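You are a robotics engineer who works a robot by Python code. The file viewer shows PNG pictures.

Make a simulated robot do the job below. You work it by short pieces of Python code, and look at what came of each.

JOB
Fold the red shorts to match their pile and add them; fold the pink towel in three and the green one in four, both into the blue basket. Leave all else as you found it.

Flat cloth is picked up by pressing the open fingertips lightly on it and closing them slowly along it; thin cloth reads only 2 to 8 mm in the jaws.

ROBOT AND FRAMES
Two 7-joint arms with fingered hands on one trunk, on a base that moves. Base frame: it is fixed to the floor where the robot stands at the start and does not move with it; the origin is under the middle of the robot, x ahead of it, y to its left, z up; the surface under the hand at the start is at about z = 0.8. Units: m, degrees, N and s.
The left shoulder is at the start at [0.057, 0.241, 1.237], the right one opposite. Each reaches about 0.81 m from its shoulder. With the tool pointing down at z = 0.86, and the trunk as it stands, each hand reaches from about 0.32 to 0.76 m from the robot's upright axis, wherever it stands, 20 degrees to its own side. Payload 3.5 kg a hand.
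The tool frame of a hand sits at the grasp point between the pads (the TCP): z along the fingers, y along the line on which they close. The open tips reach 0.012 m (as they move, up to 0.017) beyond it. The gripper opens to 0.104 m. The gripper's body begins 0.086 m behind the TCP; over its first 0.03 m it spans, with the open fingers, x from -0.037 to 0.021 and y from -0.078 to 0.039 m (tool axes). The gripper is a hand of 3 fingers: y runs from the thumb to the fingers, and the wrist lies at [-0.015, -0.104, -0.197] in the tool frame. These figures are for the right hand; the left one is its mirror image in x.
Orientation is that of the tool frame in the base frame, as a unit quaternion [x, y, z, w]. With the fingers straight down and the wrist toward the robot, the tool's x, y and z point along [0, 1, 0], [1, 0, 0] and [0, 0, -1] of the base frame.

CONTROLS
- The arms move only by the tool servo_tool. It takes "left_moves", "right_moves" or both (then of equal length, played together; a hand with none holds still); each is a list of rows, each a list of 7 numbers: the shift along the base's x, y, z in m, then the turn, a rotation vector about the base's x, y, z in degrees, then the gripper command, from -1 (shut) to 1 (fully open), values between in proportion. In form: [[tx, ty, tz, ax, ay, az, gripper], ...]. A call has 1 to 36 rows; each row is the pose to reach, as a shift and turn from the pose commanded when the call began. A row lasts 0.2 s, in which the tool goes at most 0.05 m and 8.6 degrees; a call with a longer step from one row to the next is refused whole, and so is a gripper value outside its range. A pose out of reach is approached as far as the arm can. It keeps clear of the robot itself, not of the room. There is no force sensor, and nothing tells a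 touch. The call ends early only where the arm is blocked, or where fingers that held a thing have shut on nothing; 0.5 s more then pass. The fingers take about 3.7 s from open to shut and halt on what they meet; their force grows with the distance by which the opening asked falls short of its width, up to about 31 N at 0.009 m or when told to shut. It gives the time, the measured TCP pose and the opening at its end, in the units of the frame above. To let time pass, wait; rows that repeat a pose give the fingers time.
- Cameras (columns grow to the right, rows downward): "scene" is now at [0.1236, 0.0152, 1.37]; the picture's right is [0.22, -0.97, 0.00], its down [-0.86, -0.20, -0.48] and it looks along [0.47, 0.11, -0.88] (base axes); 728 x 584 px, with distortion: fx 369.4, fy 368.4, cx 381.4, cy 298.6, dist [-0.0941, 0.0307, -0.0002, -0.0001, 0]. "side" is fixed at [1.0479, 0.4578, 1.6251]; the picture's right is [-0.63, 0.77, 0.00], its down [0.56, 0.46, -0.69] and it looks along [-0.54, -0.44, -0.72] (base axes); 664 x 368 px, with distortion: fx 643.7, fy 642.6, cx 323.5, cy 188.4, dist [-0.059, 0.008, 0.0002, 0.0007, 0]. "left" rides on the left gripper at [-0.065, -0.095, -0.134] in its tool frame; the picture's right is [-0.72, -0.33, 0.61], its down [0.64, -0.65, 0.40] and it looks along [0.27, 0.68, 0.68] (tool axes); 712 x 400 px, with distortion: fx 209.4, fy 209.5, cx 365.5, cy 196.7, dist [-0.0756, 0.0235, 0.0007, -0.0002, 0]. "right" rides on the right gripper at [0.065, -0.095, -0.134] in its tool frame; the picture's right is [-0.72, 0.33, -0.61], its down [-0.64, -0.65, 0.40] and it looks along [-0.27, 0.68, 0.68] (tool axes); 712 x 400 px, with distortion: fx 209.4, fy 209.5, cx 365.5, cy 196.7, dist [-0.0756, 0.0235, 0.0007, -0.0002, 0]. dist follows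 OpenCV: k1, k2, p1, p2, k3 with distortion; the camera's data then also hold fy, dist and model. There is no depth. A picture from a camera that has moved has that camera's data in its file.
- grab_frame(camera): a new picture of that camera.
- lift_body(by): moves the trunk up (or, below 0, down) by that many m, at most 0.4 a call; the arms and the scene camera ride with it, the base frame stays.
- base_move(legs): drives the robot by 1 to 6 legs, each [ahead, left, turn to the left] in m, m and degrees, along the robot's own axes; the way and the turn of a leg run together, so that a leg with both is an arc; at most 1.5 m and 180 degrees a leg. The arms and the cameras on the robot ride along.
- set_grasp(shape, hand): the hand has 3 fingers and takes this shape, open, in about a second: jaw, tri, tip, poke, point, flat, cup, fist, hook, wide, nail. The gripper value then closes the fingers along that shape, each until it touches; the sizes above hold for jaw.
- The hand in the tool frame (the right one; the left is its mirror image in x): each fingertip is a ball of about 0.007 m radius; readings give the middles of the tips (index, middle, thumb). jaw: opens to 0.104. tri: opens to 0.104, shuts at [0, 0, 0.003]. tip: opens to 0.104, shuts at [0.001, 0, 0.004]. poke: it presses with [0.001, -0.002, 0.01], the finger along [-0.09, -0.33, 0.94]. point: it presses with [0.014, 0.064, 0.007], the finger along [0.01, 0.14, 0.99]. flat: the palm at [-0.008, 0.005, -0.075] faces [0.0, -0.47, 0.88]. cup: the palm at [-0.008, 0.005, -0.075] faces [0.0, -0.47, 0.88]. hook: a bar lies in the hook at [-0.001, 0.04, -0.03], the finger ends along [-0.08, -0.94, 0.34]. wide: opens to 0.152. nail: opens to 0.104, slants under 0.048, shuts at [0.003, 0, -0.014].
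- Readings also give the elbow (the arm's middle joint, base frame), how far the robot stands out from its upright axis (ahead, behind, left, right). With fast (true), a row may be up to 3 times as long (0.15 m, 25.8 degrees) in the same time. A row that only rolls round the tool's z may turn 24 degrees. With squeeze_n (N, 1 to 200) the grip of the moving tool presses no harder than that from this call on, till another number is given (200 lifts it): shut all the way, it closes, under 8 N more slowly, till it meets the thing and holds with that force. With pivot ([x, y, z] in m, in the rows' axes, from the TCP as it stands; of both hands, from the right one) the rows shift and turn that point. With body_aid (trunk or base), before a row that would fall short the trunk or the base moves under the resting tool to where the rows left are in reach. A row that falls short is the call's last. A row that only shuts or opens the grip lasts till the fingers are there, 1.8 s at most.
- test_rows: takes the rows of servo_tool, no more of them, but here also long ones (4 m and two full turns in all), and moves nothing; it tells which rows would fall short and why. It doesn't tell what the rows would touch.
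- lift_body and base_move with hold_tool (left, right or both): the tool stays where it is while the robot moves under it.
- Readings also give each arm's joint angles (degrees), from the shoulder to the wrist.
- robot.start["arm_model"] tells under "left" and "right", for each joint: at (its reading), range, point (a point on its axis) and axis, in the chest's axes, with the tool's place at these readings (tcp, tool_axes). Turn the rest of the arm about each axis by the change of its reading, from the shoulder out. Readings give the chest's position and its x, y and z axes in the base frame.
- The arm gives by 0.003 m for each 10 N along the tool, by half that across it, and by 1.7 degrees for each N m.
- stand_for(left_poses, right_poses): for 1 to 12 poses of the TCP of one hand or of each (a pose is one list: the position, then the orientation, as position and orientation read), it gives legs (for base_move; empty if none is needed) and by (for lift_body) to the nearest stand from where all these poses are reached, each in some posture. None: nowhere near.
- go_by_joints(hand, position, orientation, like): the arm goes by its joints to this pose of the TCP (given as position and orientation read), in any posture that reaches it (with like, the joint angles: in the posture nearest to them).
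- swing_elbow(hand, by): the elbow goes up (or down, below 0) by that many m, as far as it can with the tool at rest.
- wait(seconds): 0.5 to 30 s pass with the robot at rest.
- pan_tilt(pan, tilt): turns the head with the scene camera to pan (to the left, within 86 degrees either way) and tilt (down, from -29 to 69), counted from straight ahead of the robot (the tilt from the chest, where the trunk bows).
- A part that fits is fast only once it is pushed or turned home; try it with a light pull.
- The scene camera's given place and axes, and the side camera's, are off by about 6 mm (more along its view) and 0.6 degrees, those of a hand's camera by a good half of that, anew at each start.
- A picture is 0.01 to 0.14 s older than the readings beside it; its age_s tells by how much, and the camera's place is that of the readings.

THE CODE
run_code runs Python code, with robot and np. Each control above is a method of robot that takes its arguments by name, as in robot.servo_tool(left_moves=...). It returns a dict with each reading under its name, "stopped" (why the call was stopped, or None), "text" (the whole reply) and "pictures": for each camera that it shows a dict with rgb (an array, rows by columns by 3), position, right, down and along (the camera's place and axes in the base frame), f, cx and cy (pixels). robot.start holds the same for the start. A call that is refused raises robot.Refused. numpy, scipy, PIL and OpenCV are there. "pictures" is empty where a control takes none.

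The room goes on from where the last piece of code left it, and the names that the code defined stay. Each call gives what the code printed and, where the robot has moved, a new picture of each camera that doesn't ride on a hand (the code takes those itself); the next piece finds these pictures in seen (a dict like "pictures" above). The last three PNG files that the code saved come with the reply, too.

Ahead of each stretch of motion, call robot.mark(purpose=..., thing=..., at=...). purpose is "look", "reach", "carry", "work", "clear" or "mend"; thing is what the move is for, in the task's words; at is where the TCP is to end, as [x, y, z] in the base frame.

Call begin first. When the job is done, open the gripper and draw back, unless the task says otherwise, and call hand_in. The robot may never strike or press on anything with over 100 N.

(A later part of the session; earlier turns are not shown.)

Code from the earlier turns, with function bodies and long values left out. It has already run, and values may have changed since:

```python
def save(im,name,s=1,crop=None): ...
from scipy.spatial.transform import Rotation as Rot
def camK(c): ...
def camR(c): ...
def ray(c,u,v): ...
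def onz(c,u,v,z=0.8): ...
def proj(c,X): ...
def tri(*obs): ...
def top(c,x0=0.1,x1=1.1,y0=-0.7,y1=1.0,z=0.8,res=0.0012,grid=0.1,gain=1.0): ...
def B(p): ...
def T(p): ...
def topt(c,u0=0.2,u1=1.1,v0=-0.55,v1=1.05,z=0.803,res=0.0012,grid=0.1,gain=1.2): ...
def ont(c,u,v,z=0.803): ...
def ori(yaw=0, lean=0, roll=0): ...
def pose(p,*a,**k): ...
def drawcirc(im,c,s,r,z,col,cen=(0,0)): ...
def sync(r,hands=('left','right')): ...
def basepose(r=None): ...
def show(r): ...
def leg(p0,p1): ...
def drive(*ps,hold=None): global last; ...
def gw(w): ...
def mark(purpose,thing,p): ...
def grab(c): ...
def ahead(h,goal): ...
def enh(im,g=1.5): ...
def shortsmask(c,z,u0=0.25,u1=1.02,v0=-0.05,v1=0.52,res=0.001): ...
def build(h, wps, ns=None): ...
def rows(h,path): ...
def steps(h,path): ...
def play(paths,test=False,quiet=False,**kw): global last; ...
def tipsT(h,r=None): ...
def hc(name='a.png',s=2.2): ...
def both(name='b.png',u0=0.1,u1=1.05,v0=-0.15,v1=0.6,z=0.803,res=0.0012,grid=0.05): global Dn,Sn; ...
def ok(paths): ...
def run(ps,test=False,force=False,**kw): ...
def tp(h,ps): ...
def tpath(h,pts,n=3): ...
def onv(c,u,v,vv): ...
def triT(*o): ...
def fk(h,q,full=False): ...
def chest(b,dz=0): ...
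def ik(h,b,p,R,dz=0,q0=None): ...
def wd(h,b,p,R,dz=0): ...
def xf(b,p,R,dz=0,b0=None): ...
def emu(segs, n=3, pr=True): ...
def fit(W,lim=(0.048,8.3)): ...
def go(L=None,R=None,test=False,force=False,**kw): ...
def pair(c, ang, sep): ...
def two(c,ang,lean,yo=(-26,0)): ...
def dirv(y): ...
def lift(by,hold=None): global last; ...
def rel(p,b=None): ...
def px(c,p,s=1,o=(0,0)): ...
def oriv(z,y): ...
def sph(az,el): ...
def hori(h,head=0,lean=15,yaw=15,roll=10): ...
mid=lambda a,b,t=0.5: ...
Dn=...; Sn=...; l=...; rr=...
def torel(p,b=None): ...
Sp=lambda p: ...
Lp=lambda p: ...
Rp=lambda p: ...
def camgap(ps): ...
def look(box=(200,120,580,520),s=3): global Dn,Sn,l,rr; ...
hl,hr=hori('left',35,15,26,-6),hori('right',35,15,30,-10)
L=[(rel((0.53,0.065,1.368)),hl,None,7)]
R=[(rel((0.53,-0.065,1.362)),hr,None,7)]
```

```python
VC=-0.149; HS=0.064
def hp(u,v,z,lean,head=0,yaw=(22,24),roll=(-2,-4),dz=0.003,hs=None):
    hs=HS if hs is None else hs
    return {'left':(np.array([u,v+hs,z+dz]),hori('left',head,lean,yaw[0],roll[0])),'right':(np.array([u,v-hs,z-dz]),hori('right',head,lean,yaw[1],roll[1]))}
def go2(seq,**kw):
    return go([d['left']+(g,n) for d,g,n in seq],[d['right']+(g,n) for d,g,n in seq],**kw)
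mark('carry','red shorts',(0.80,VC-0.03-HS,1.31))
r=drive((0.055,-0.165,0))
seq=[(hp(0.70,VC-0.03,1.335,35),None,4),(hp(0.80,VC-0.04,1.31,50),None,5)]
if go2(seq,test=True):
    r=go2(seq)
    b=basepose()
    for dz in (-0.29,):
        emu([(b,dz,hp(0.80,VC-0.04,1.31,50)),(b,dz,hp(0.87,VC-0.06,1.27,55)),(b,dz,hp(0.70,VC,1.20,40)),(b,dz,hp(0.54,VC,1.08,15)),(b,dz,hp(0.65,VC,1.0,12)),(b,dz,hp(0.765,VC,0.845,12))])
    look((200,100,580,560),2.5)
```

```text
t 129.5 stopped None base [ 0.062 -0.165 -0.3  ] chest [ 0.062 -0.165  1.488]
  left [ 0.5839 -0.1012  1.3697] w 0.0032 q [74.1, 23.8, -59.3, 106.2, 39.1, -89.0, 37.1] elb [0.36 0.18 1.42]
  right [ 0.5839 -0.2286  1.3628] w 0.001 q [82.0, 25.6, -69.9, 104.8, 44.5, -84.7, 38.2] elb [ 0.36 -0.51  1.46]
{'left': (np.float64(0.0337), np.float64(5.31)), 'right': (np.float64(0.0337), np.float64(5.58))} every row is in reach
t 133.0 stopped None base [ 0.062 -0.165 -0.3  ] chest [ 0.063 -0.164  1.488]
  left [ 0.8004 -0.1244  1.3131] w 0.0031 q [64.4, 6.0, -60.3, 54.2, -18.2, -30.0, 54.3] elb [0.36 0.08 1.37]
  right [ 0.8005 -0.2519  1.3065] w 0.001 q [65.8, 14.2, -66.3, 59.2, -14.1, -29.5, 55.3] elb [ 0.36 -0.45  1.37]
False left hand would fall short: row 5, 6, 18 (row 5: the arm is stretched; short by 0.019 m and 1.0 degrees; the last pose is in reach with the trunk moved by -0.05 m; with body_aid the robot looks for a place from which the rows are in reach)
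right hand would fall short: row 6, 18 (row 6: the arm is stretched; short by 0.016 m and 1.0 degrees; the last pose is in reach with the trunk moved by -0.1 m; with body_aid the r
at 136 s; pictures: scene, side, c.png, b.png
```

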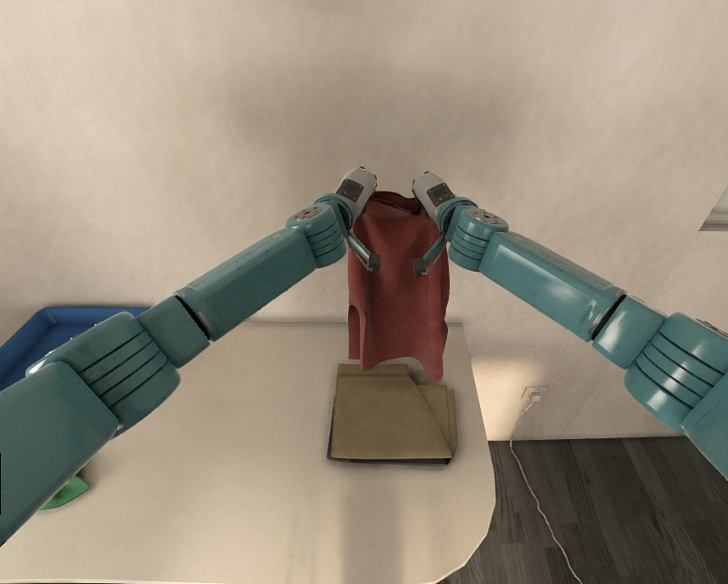

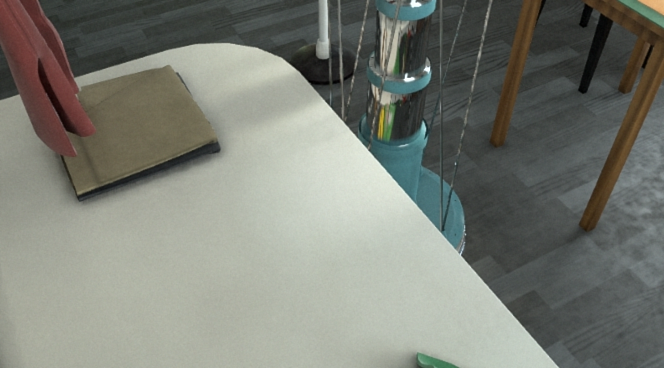

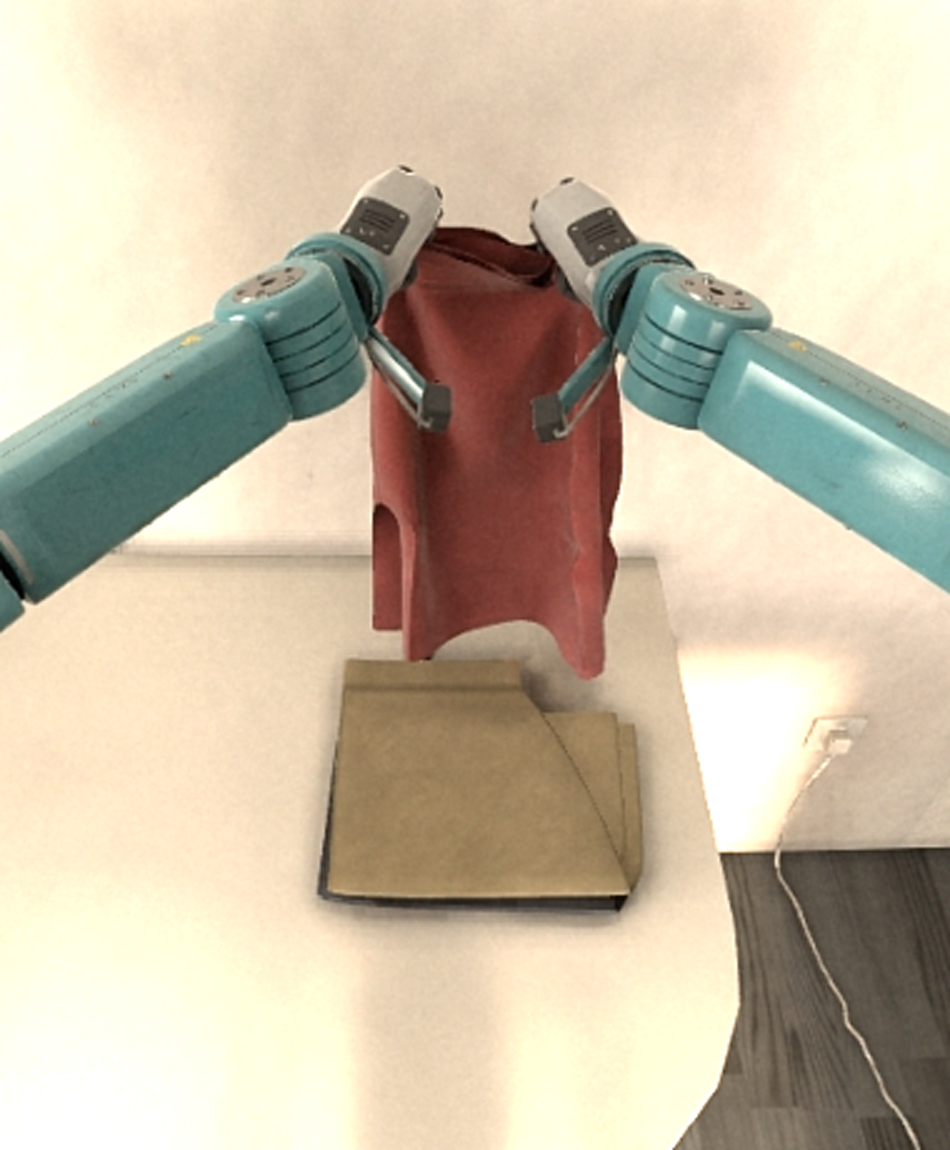

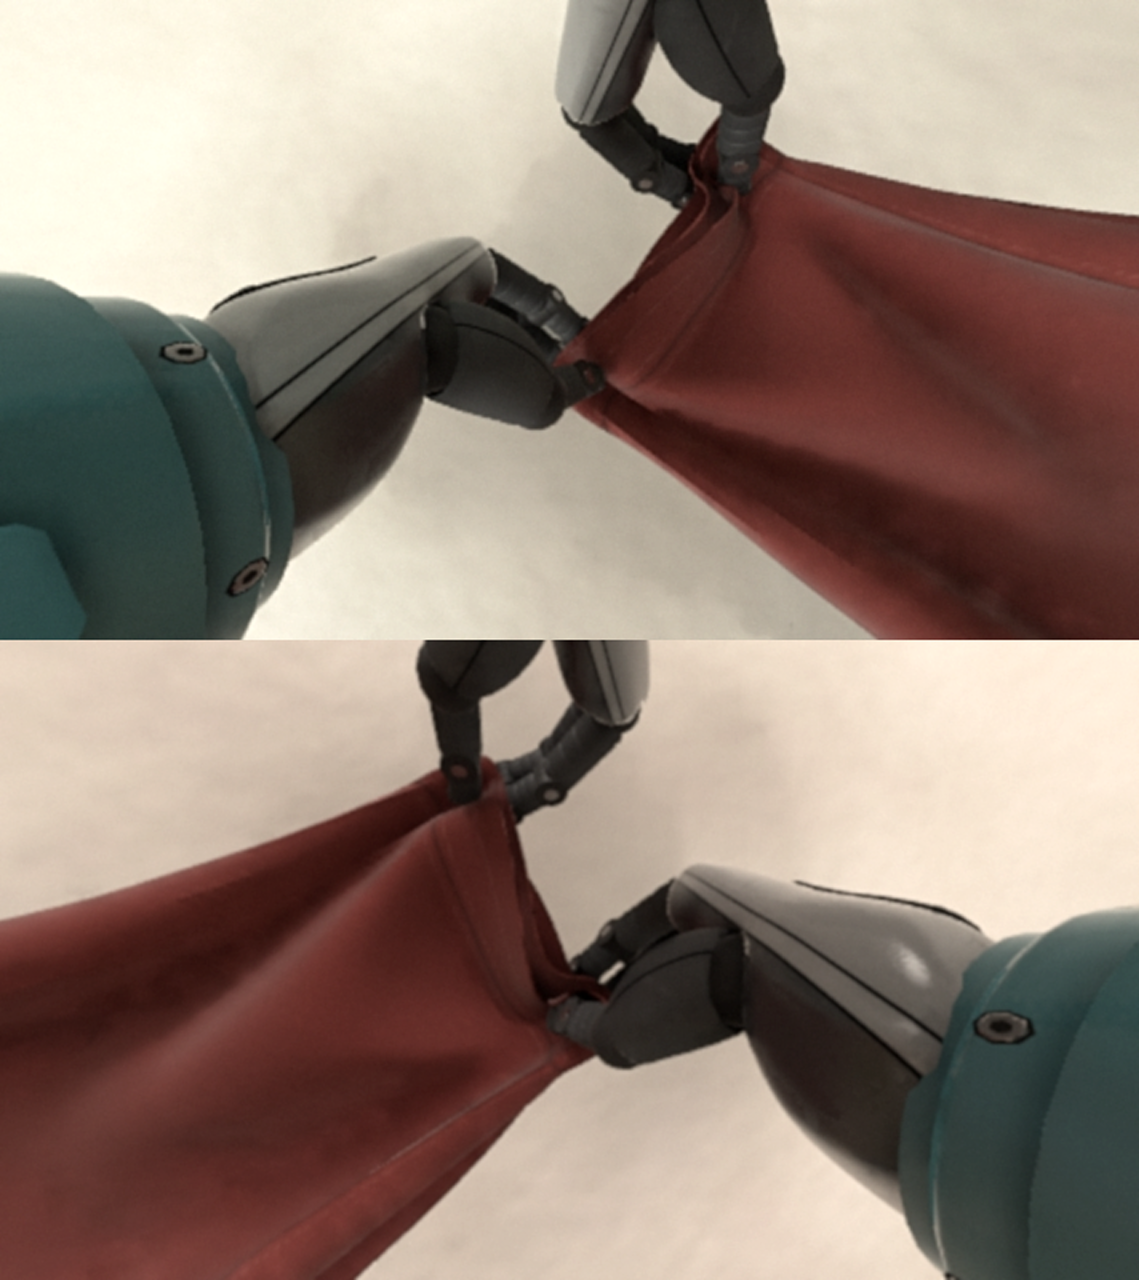

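```python
HS=0.062
seq=[(hp(0.815,-0.195,1.272,50,yaw=(20,20)),None,3),(hp(0.79,-0.188,1.245,46,yaw=(20,20)),None,3),(hp(0.70,-0.168,1.238,34,yaw=(20,20)),None,4),(hp(0.615,-0.152,1.222,20,yaw=(20,20)),None,5)]
if go2(seq,test=True):
    mark('work','red shorts',seq[-1][0]['right'][0])
    r=go2(seq)
    look((220,200,560,560),3)
    save(enh(Dn['rgb'],1.4),'a.png',4,(0,0,280,240))
```

```text
{'left': (np.float64(0.0266), np.float64(3.0)), 'right': (np.float64(0.0266), np.float64(3.0))} every row is in reach
t 141.3 stopped None base [ 0.062 -0.165 -0.3  ] chest [ 0.062 -0.164  1.488]
  left [ 0.6146 -0.0889  1.2254] w 0.0031 q [53.7, 26.9, -63.2, 102.0, 15.1, -67.7, 44.9] elb [0.31 0.19 1.33]
  right [ 0.6143 -0.2135  1.2186] w 0.001 q [56.8, 22.4, -68.5, 98.6, 12.9, -70.4, 48.6] elb [ 0.33 -0.49  1.34]
at 143 s; pictures: scene, side, c.png, b.png, a.png
```

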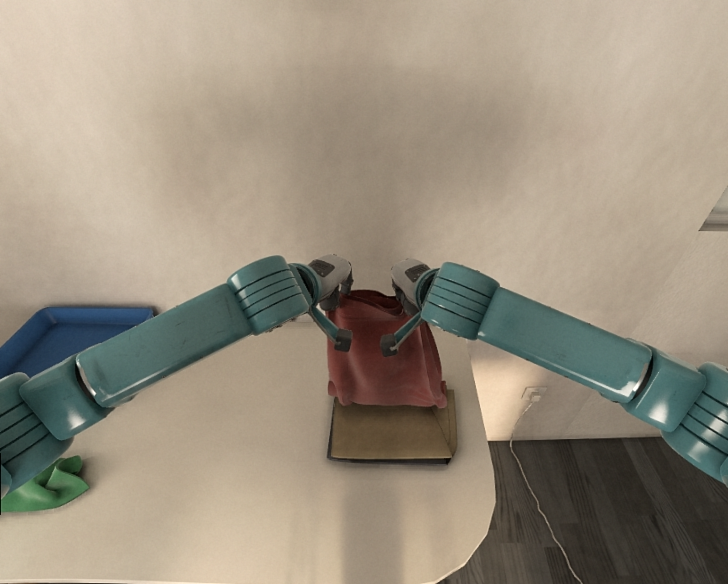

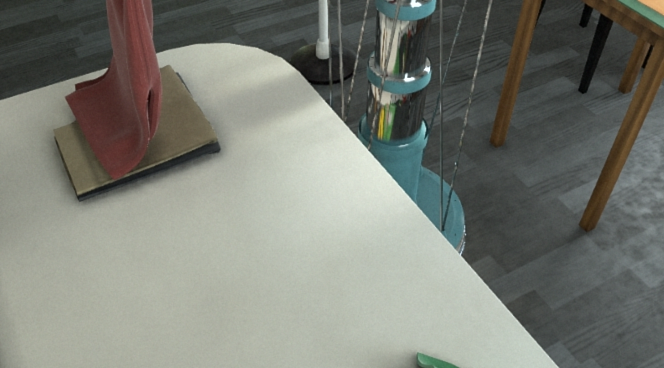

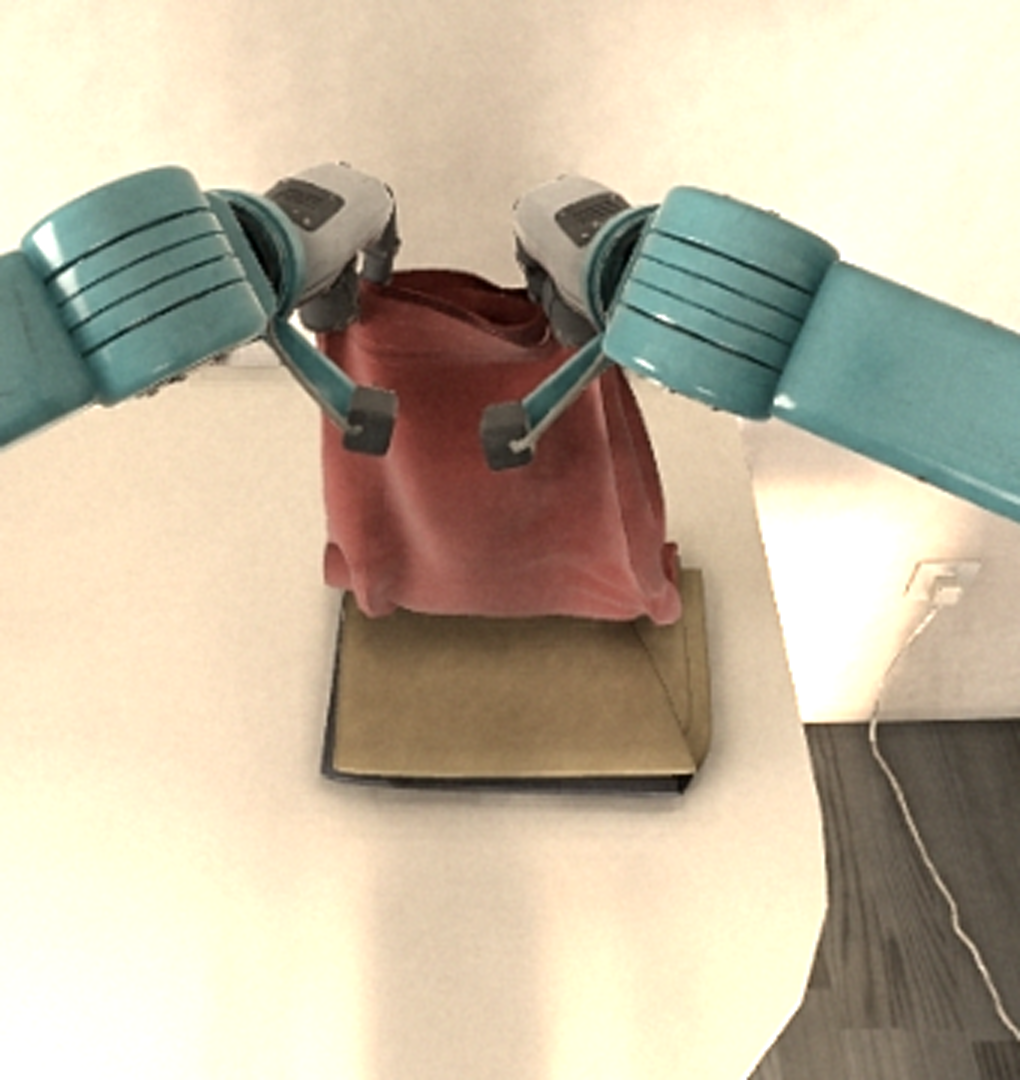

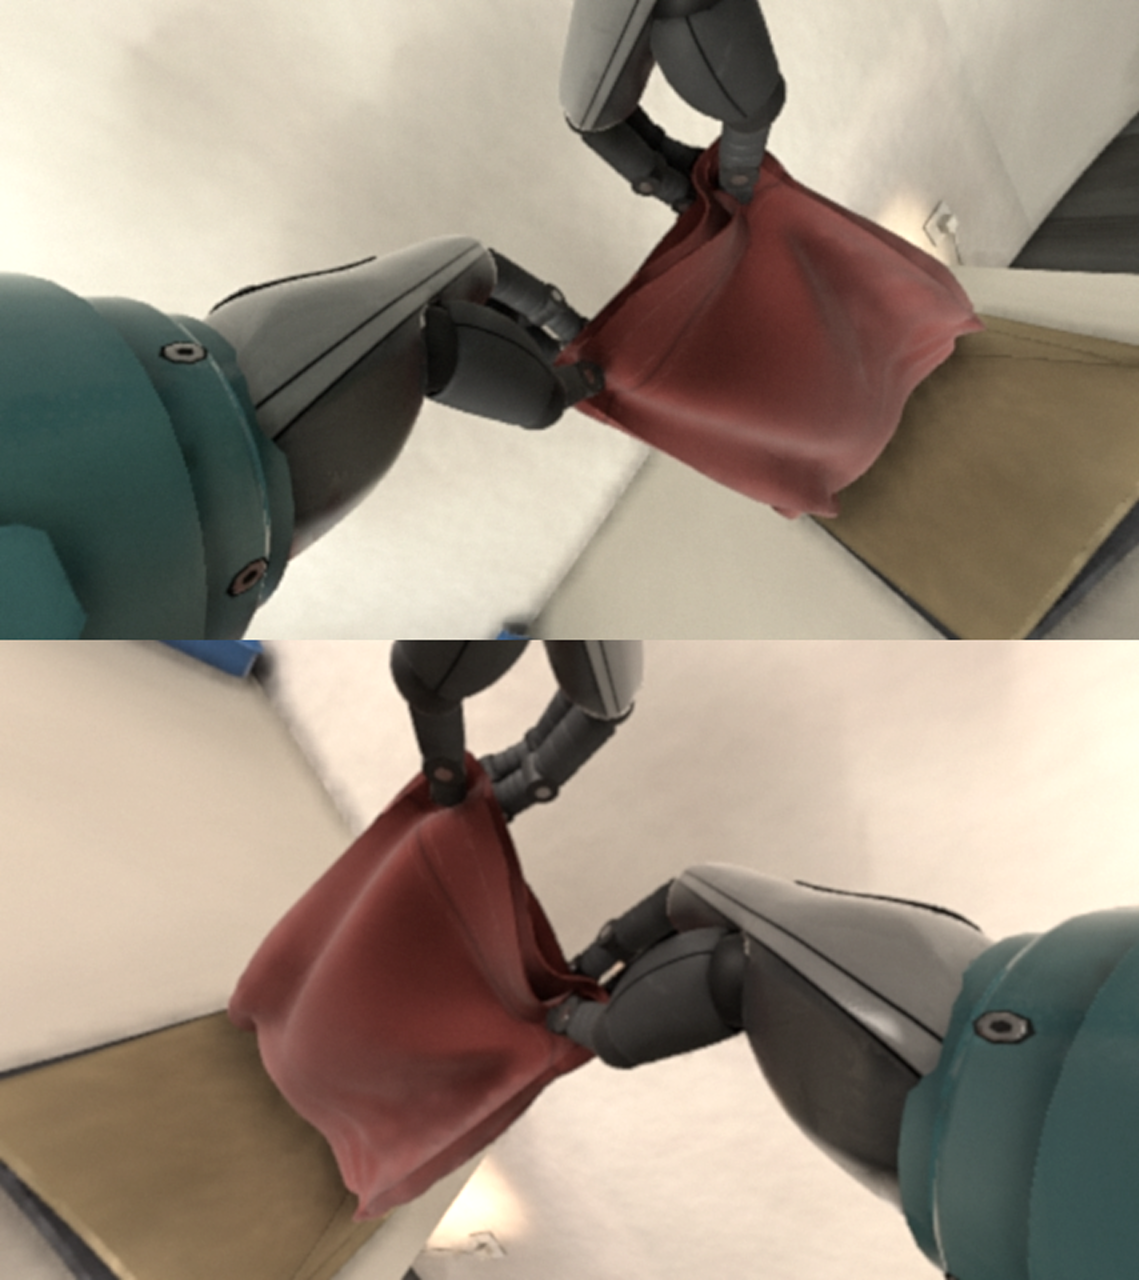

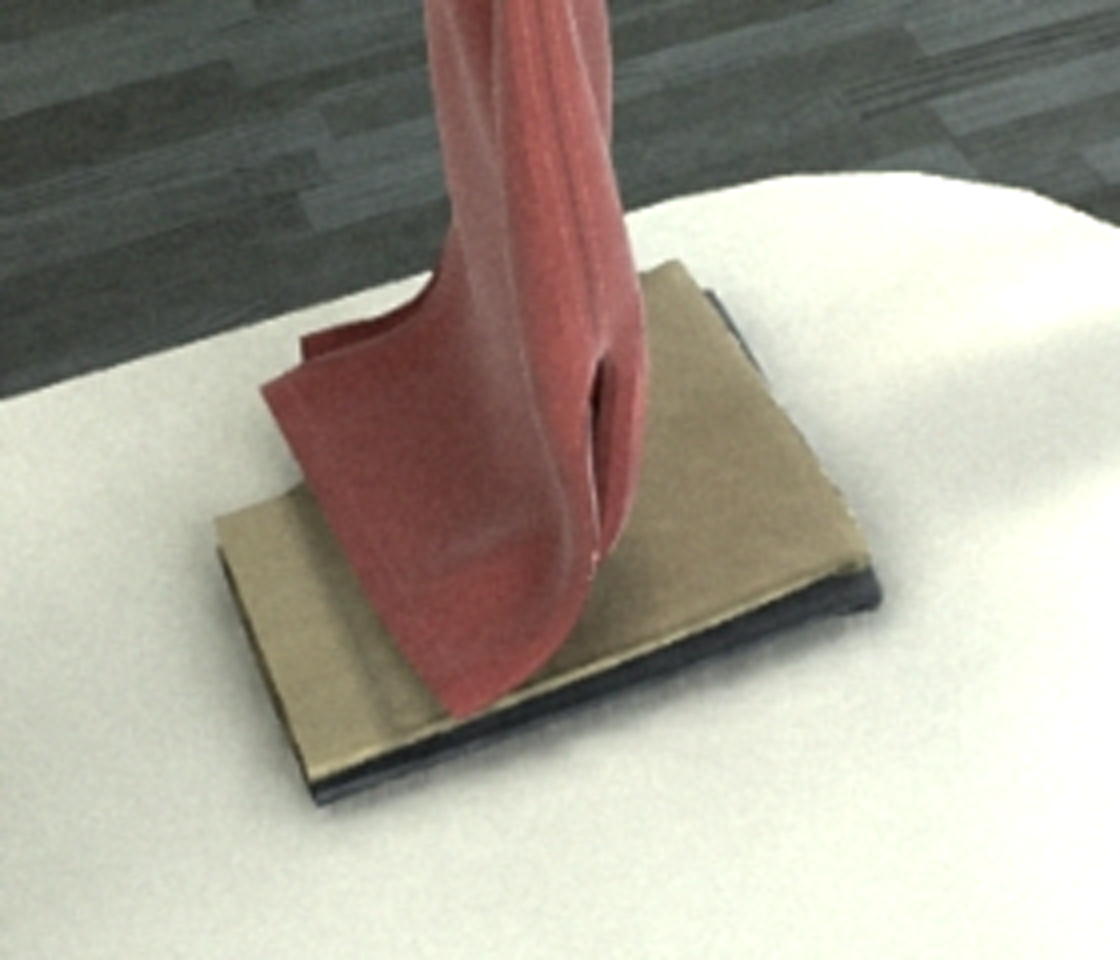

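```python
print(ont(Dn,458/4,716/4,0.826),ont(Dn,262/4,388/4,0.826),ont(Dn,302/4,338/4,0.826))
seq=[(hp(0.565,-0.152,1.145,16,yaw=(20,20)),None,4),(hp(0.525,-0.152,1.055,12,yaw=(20,20),dz=0),None,5)]
if go2(seq,test=True):
    mark('work','red shorts',seq[-1][0]['right'][0])
    r=go2(seq)
    look((220,260,560,584),3)
    save(enh(Dn['rgb'],1.4),'a.png',4,(0,0,280,240))
    b=basepose()
    for dz in (-0.30,-0.33):
        emu([(b,dz,hp(0.525,VC,1.055,12)),(b,dz,hp(0.65,VC,1.0,15)),(b,dz,hp(0.76,VC,0.85,18))])
```

```text
[ 0.74185429 -0.05203727  0.826     ] [ 0.76548528 -0.33145152  0.826     ] [ 0.73753694 -0.36360374  0.826     ]
{'left': (np.float64(0.0241), np.float64(1.0)), 'right': (np.float64(0.0244), np.float64(1.0))} every row is in reach
t 145.6 stopped None base [ 0.062 -0.165 -0.3  ] chest [ 0.062 -0.164  1.489]
  left [ 0.5242 -0.0891  1.0553] w 0.0032 q [35.3, 28.0, -69.9, 98.9, 1.2, -58.4, 54.2] elb [0.25 0.19 1.27]
  right [ 0.5252 -0.2132  1.0549] w 0.001 q [39.6, 23.2, -75.4, 95.7, 0.3, -63.1, 58.0] elb [ 0.27 -0.5   1.27]
True 
True
at 146 s; pictures: scene, side, c.png, b.png, a.png
```

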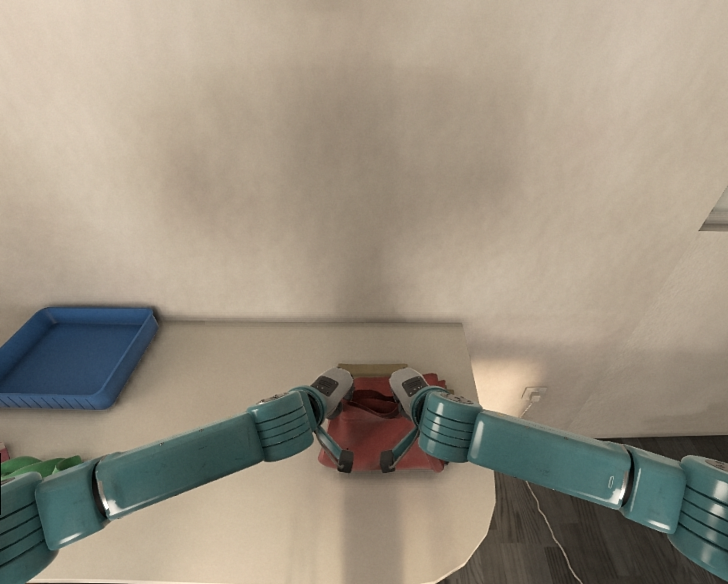

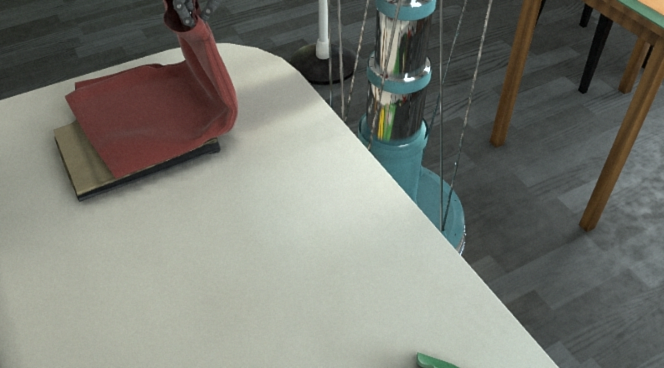

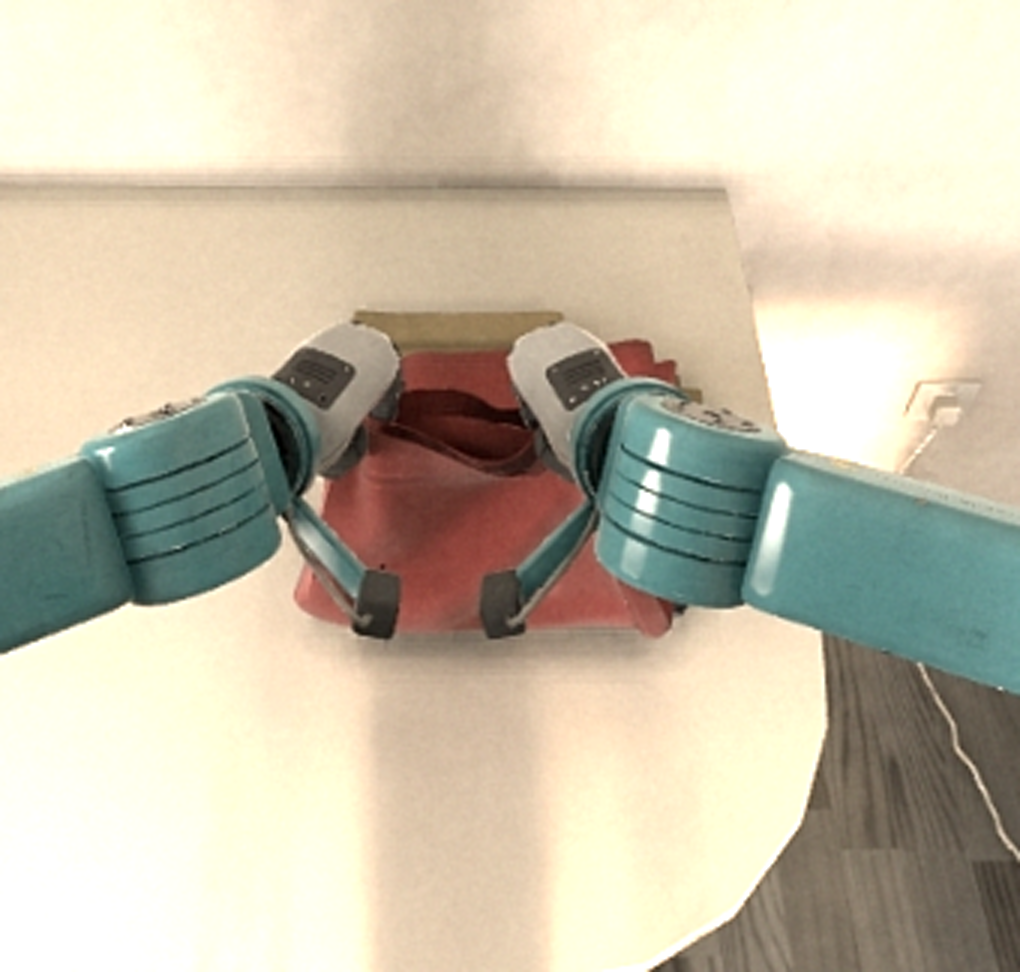

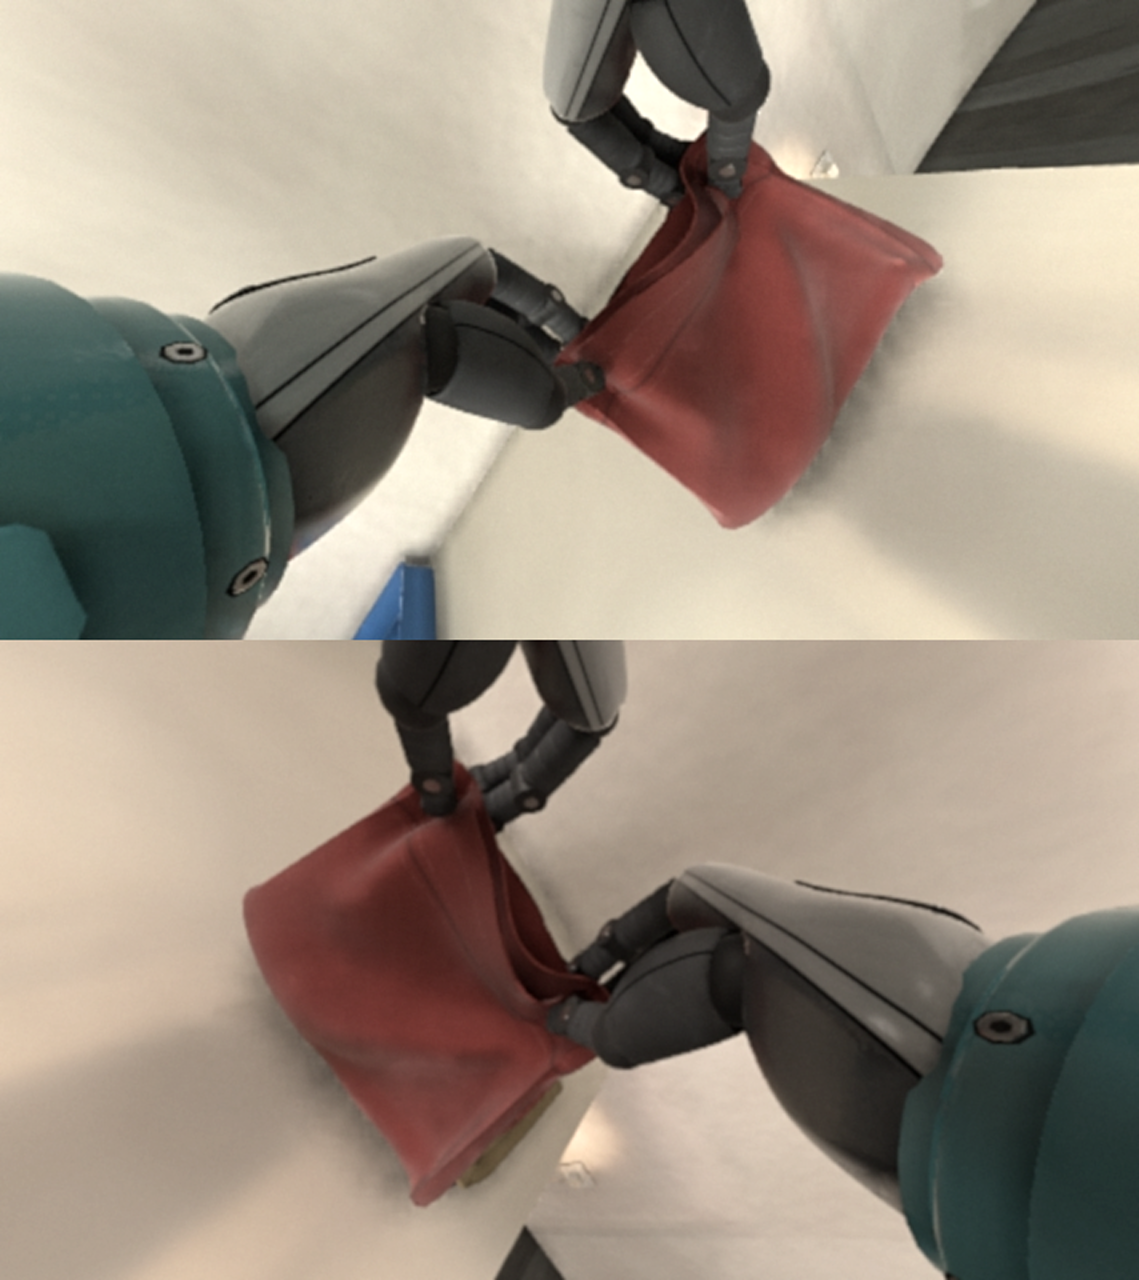

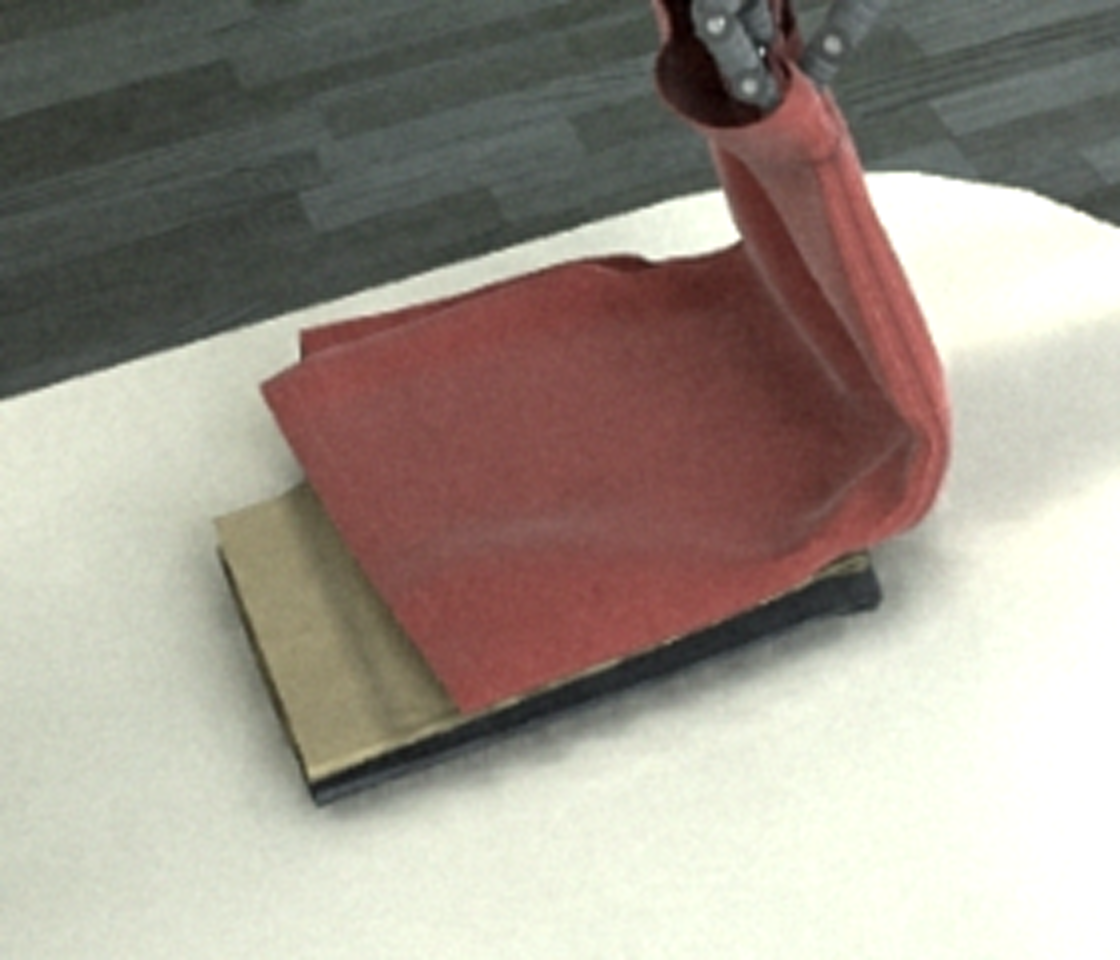

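```python
mark('work','red shorts',(0.755,VC-HS,0.86))
lift(-0.29,'both')
seq=[(hp(0.60,-0.150,1.05,14,yaw=(20,20),dz=0),None,4),(hp(0.70,-0.148,0.975,16,yaw=(20,20),dz=0),None,5),(hp(0.755,-0.147,0.875,16,yaw=(20,20),dz=0),None,5)]
if go2(seq,test=True):
    r=go2(seq)
    look((220,240,560,480),3.5)
    save(enh(Dn['rgb'],1.4),'a.png',4,(0,0,280,240))
```

```text
t 150.8 stopped None base [ 0.062 -0.165 -0.3  ] chest [ 0.107 -0.164  1.199]
  left [ 0.5245 -0.0896  1.0564] w 0.0032 q [68.1, 25.4, -51.4, 130.9, 34.1, -106.3, 49.3] elb [0.38 0.19 1.07]
  right [ 0.5245 -0.2131  1.0556] w 0.001 q [70.9, 19.7, -55.6, 127.4, 31.4, -109.5, 51.1] elb [ 0.4  -0.48  1.08]
{'left': (np.float64(0.0277), np.float64(0.51)), 'right': (np.float64(0.0277), np.float64(0.53))} every row is in reach
t 154.7 stopped None base [ 0.062 -0.165 -0.3  ] chest [ 0.108 -0.164  1.198]
  left [ 0.7552 -0.0847  0.8744] w 0.0032 q [63.6, 13.1, -57.9, 64.4, 21.4, -49.1, 28.4] elb [0.38 0.12 1.04]
  right [ 0.7553 -0.2092  0.8744] w 0.001 q [66.3, 7.8, -62.1, 59.7, 18.9, -50.2, 32.5] elb [ 0.39 -0.42  1.05]
at 156 s; pictures: scene, side, c.png, b.png, a.png
```

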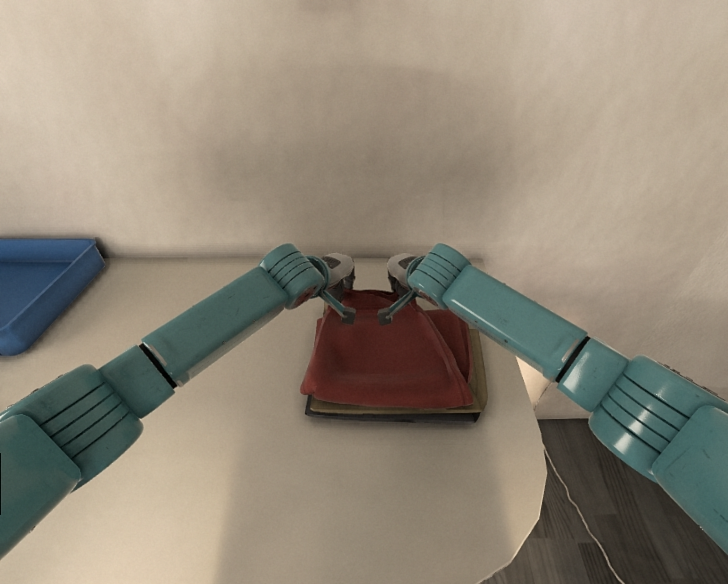

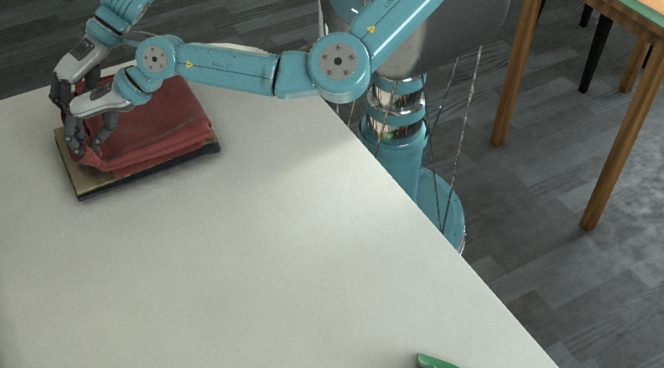

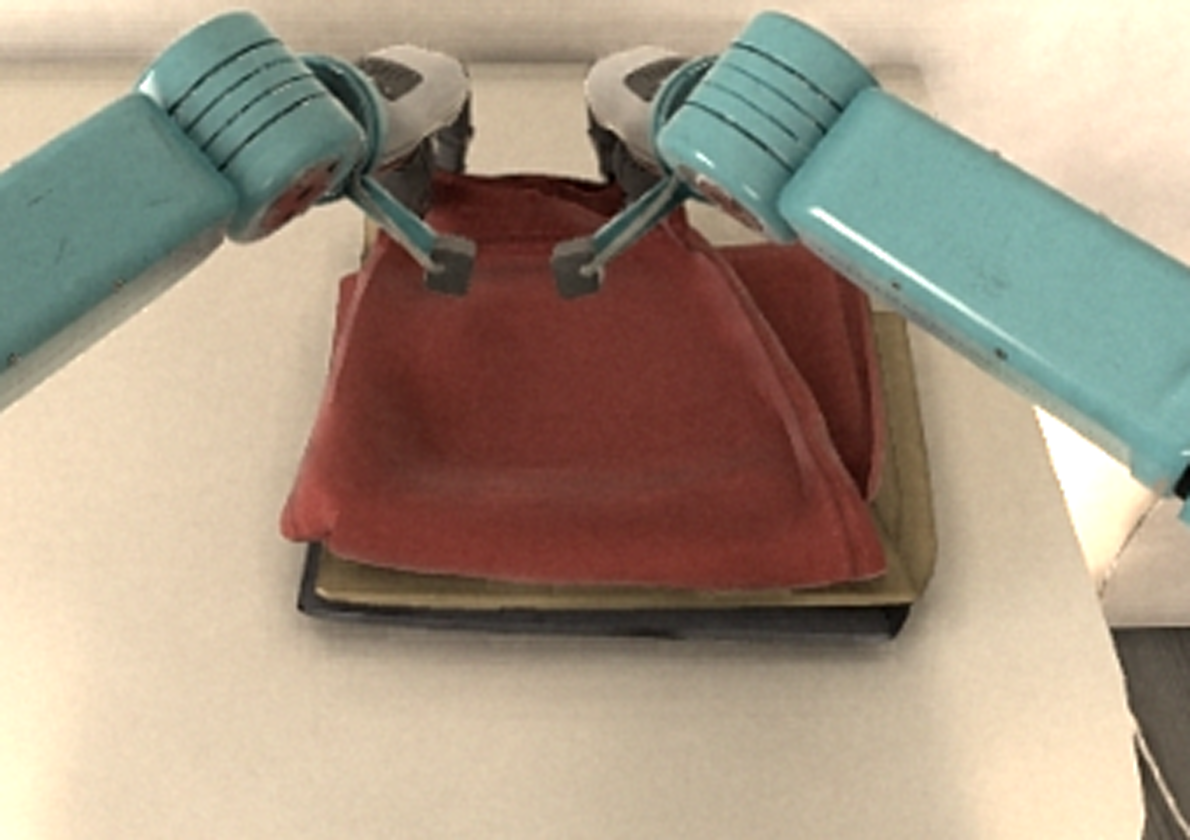

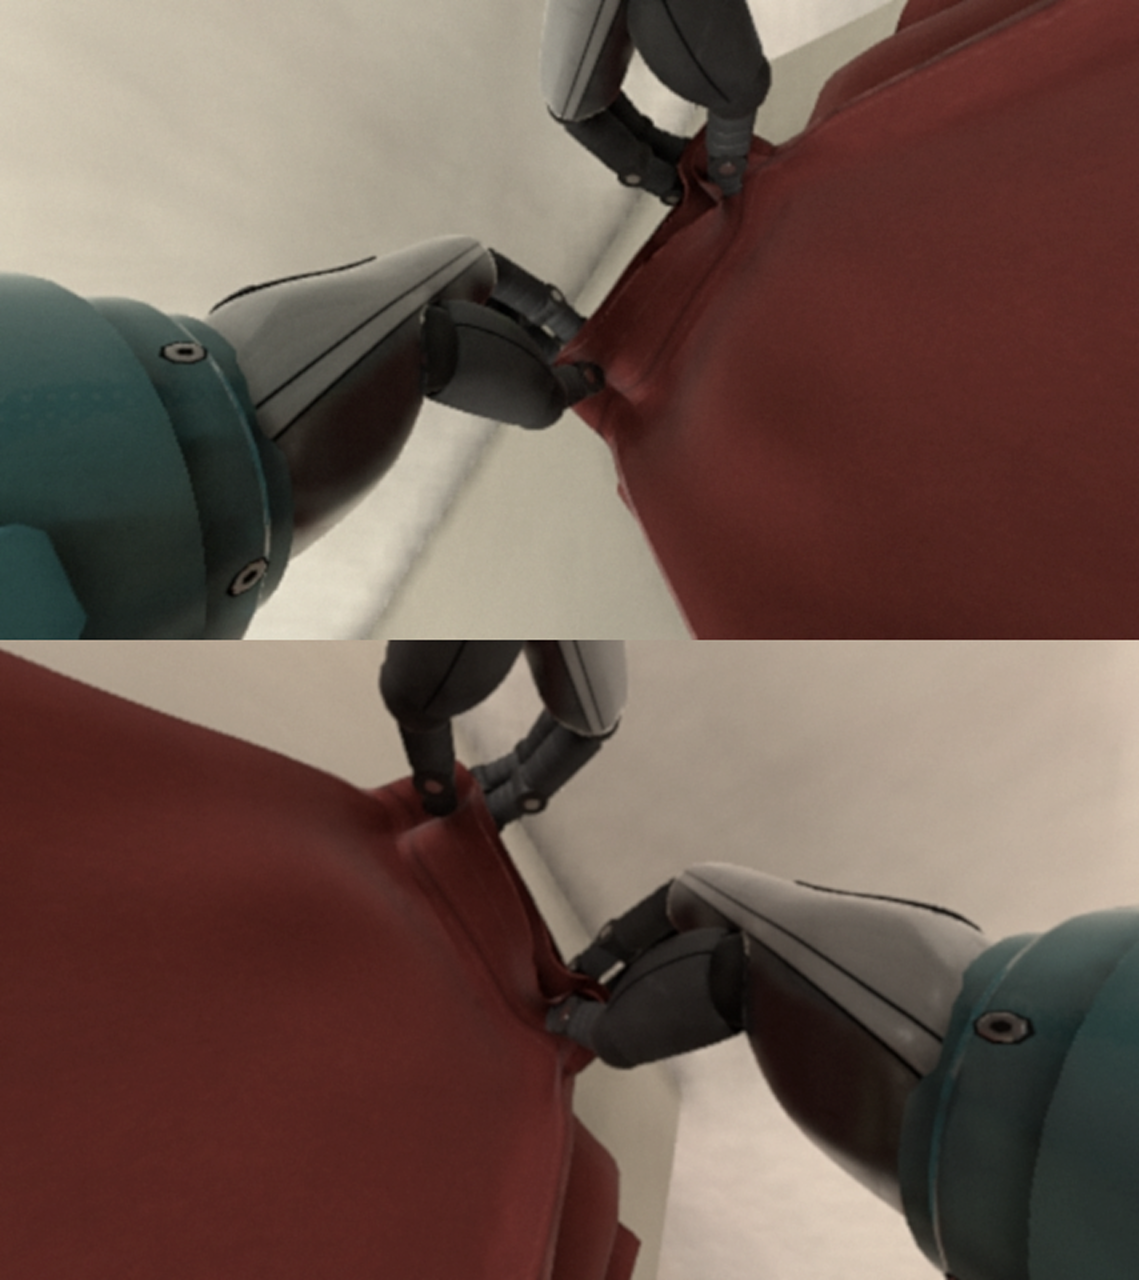

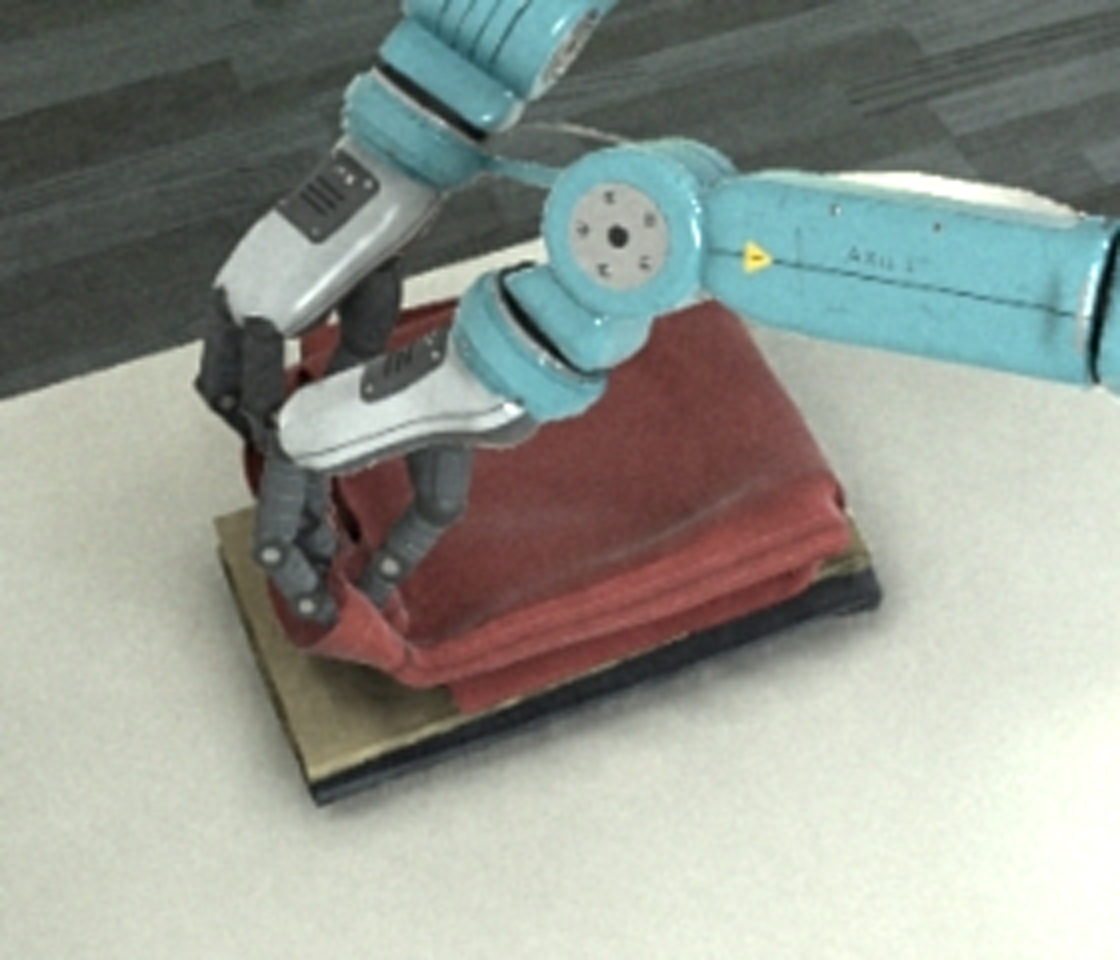

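```python
def gW(w): return float(np.clip(2*w/0.152-1,-1,1))
a=hp(0.764,-0.147,0.852,14,yaw=(18,18),dz=0); b_=hp(0.772,-0.147,0.852,14,yaw=(18,18),dz=0); c=hp(0.797,-0.147,0.875,22,yaw=(18,18),dz=0,hs=0.064); d=hp(0.80,-0.147,0.93,28,yaw=(18,18),dz=0,hs=0.075)
L=[a['left']+(None,3),b_['left']+(gw(0.026),6),c['left']+(gw(0.036),4),d['left']+(gw(0.045),3)]
R=[a['right']+(None,3),b_['right']+(gW(0.026),6),c['right']+(gW(0.036),4),d['right']+(gW(0.045),3)]
if go(L,R,test=True):
    mark('clear','red shorts',d['right'][0])
    r=go(L,R)
    look((220,240,560,480),3.5)
    save(enh(Dn['rgb'],1.4),'a.png',4,(0,0,280,240))
```

```text
{'left': (np.float64(0.0233), np.float64(2.0)), 'right': (np.float64(0.0233), np.float64(2.0))} every row is in reach
t 159.4 stopped None base [ 0.062 -0.165 -0.3  ] chest [ 0.108 -0.164  1.199]
  left [ 0.8009 -0.0716  0.9281] w 0.0438 q [66.0, 13.1, -56.6, 62.3, 11.4, -41.6, 33.9] elb [0.39 0.12 1.05]
  right [ 0.8003 -0.2227  0.9294] w 0.0451 q [68.9, 8.2, -61.3, 58.3, 8.0, -44.0, 39.0] elb [ 0.4  -0.42  1.06]
at 159 s; pictures: scene, side, c.png, b.png, a.png
```

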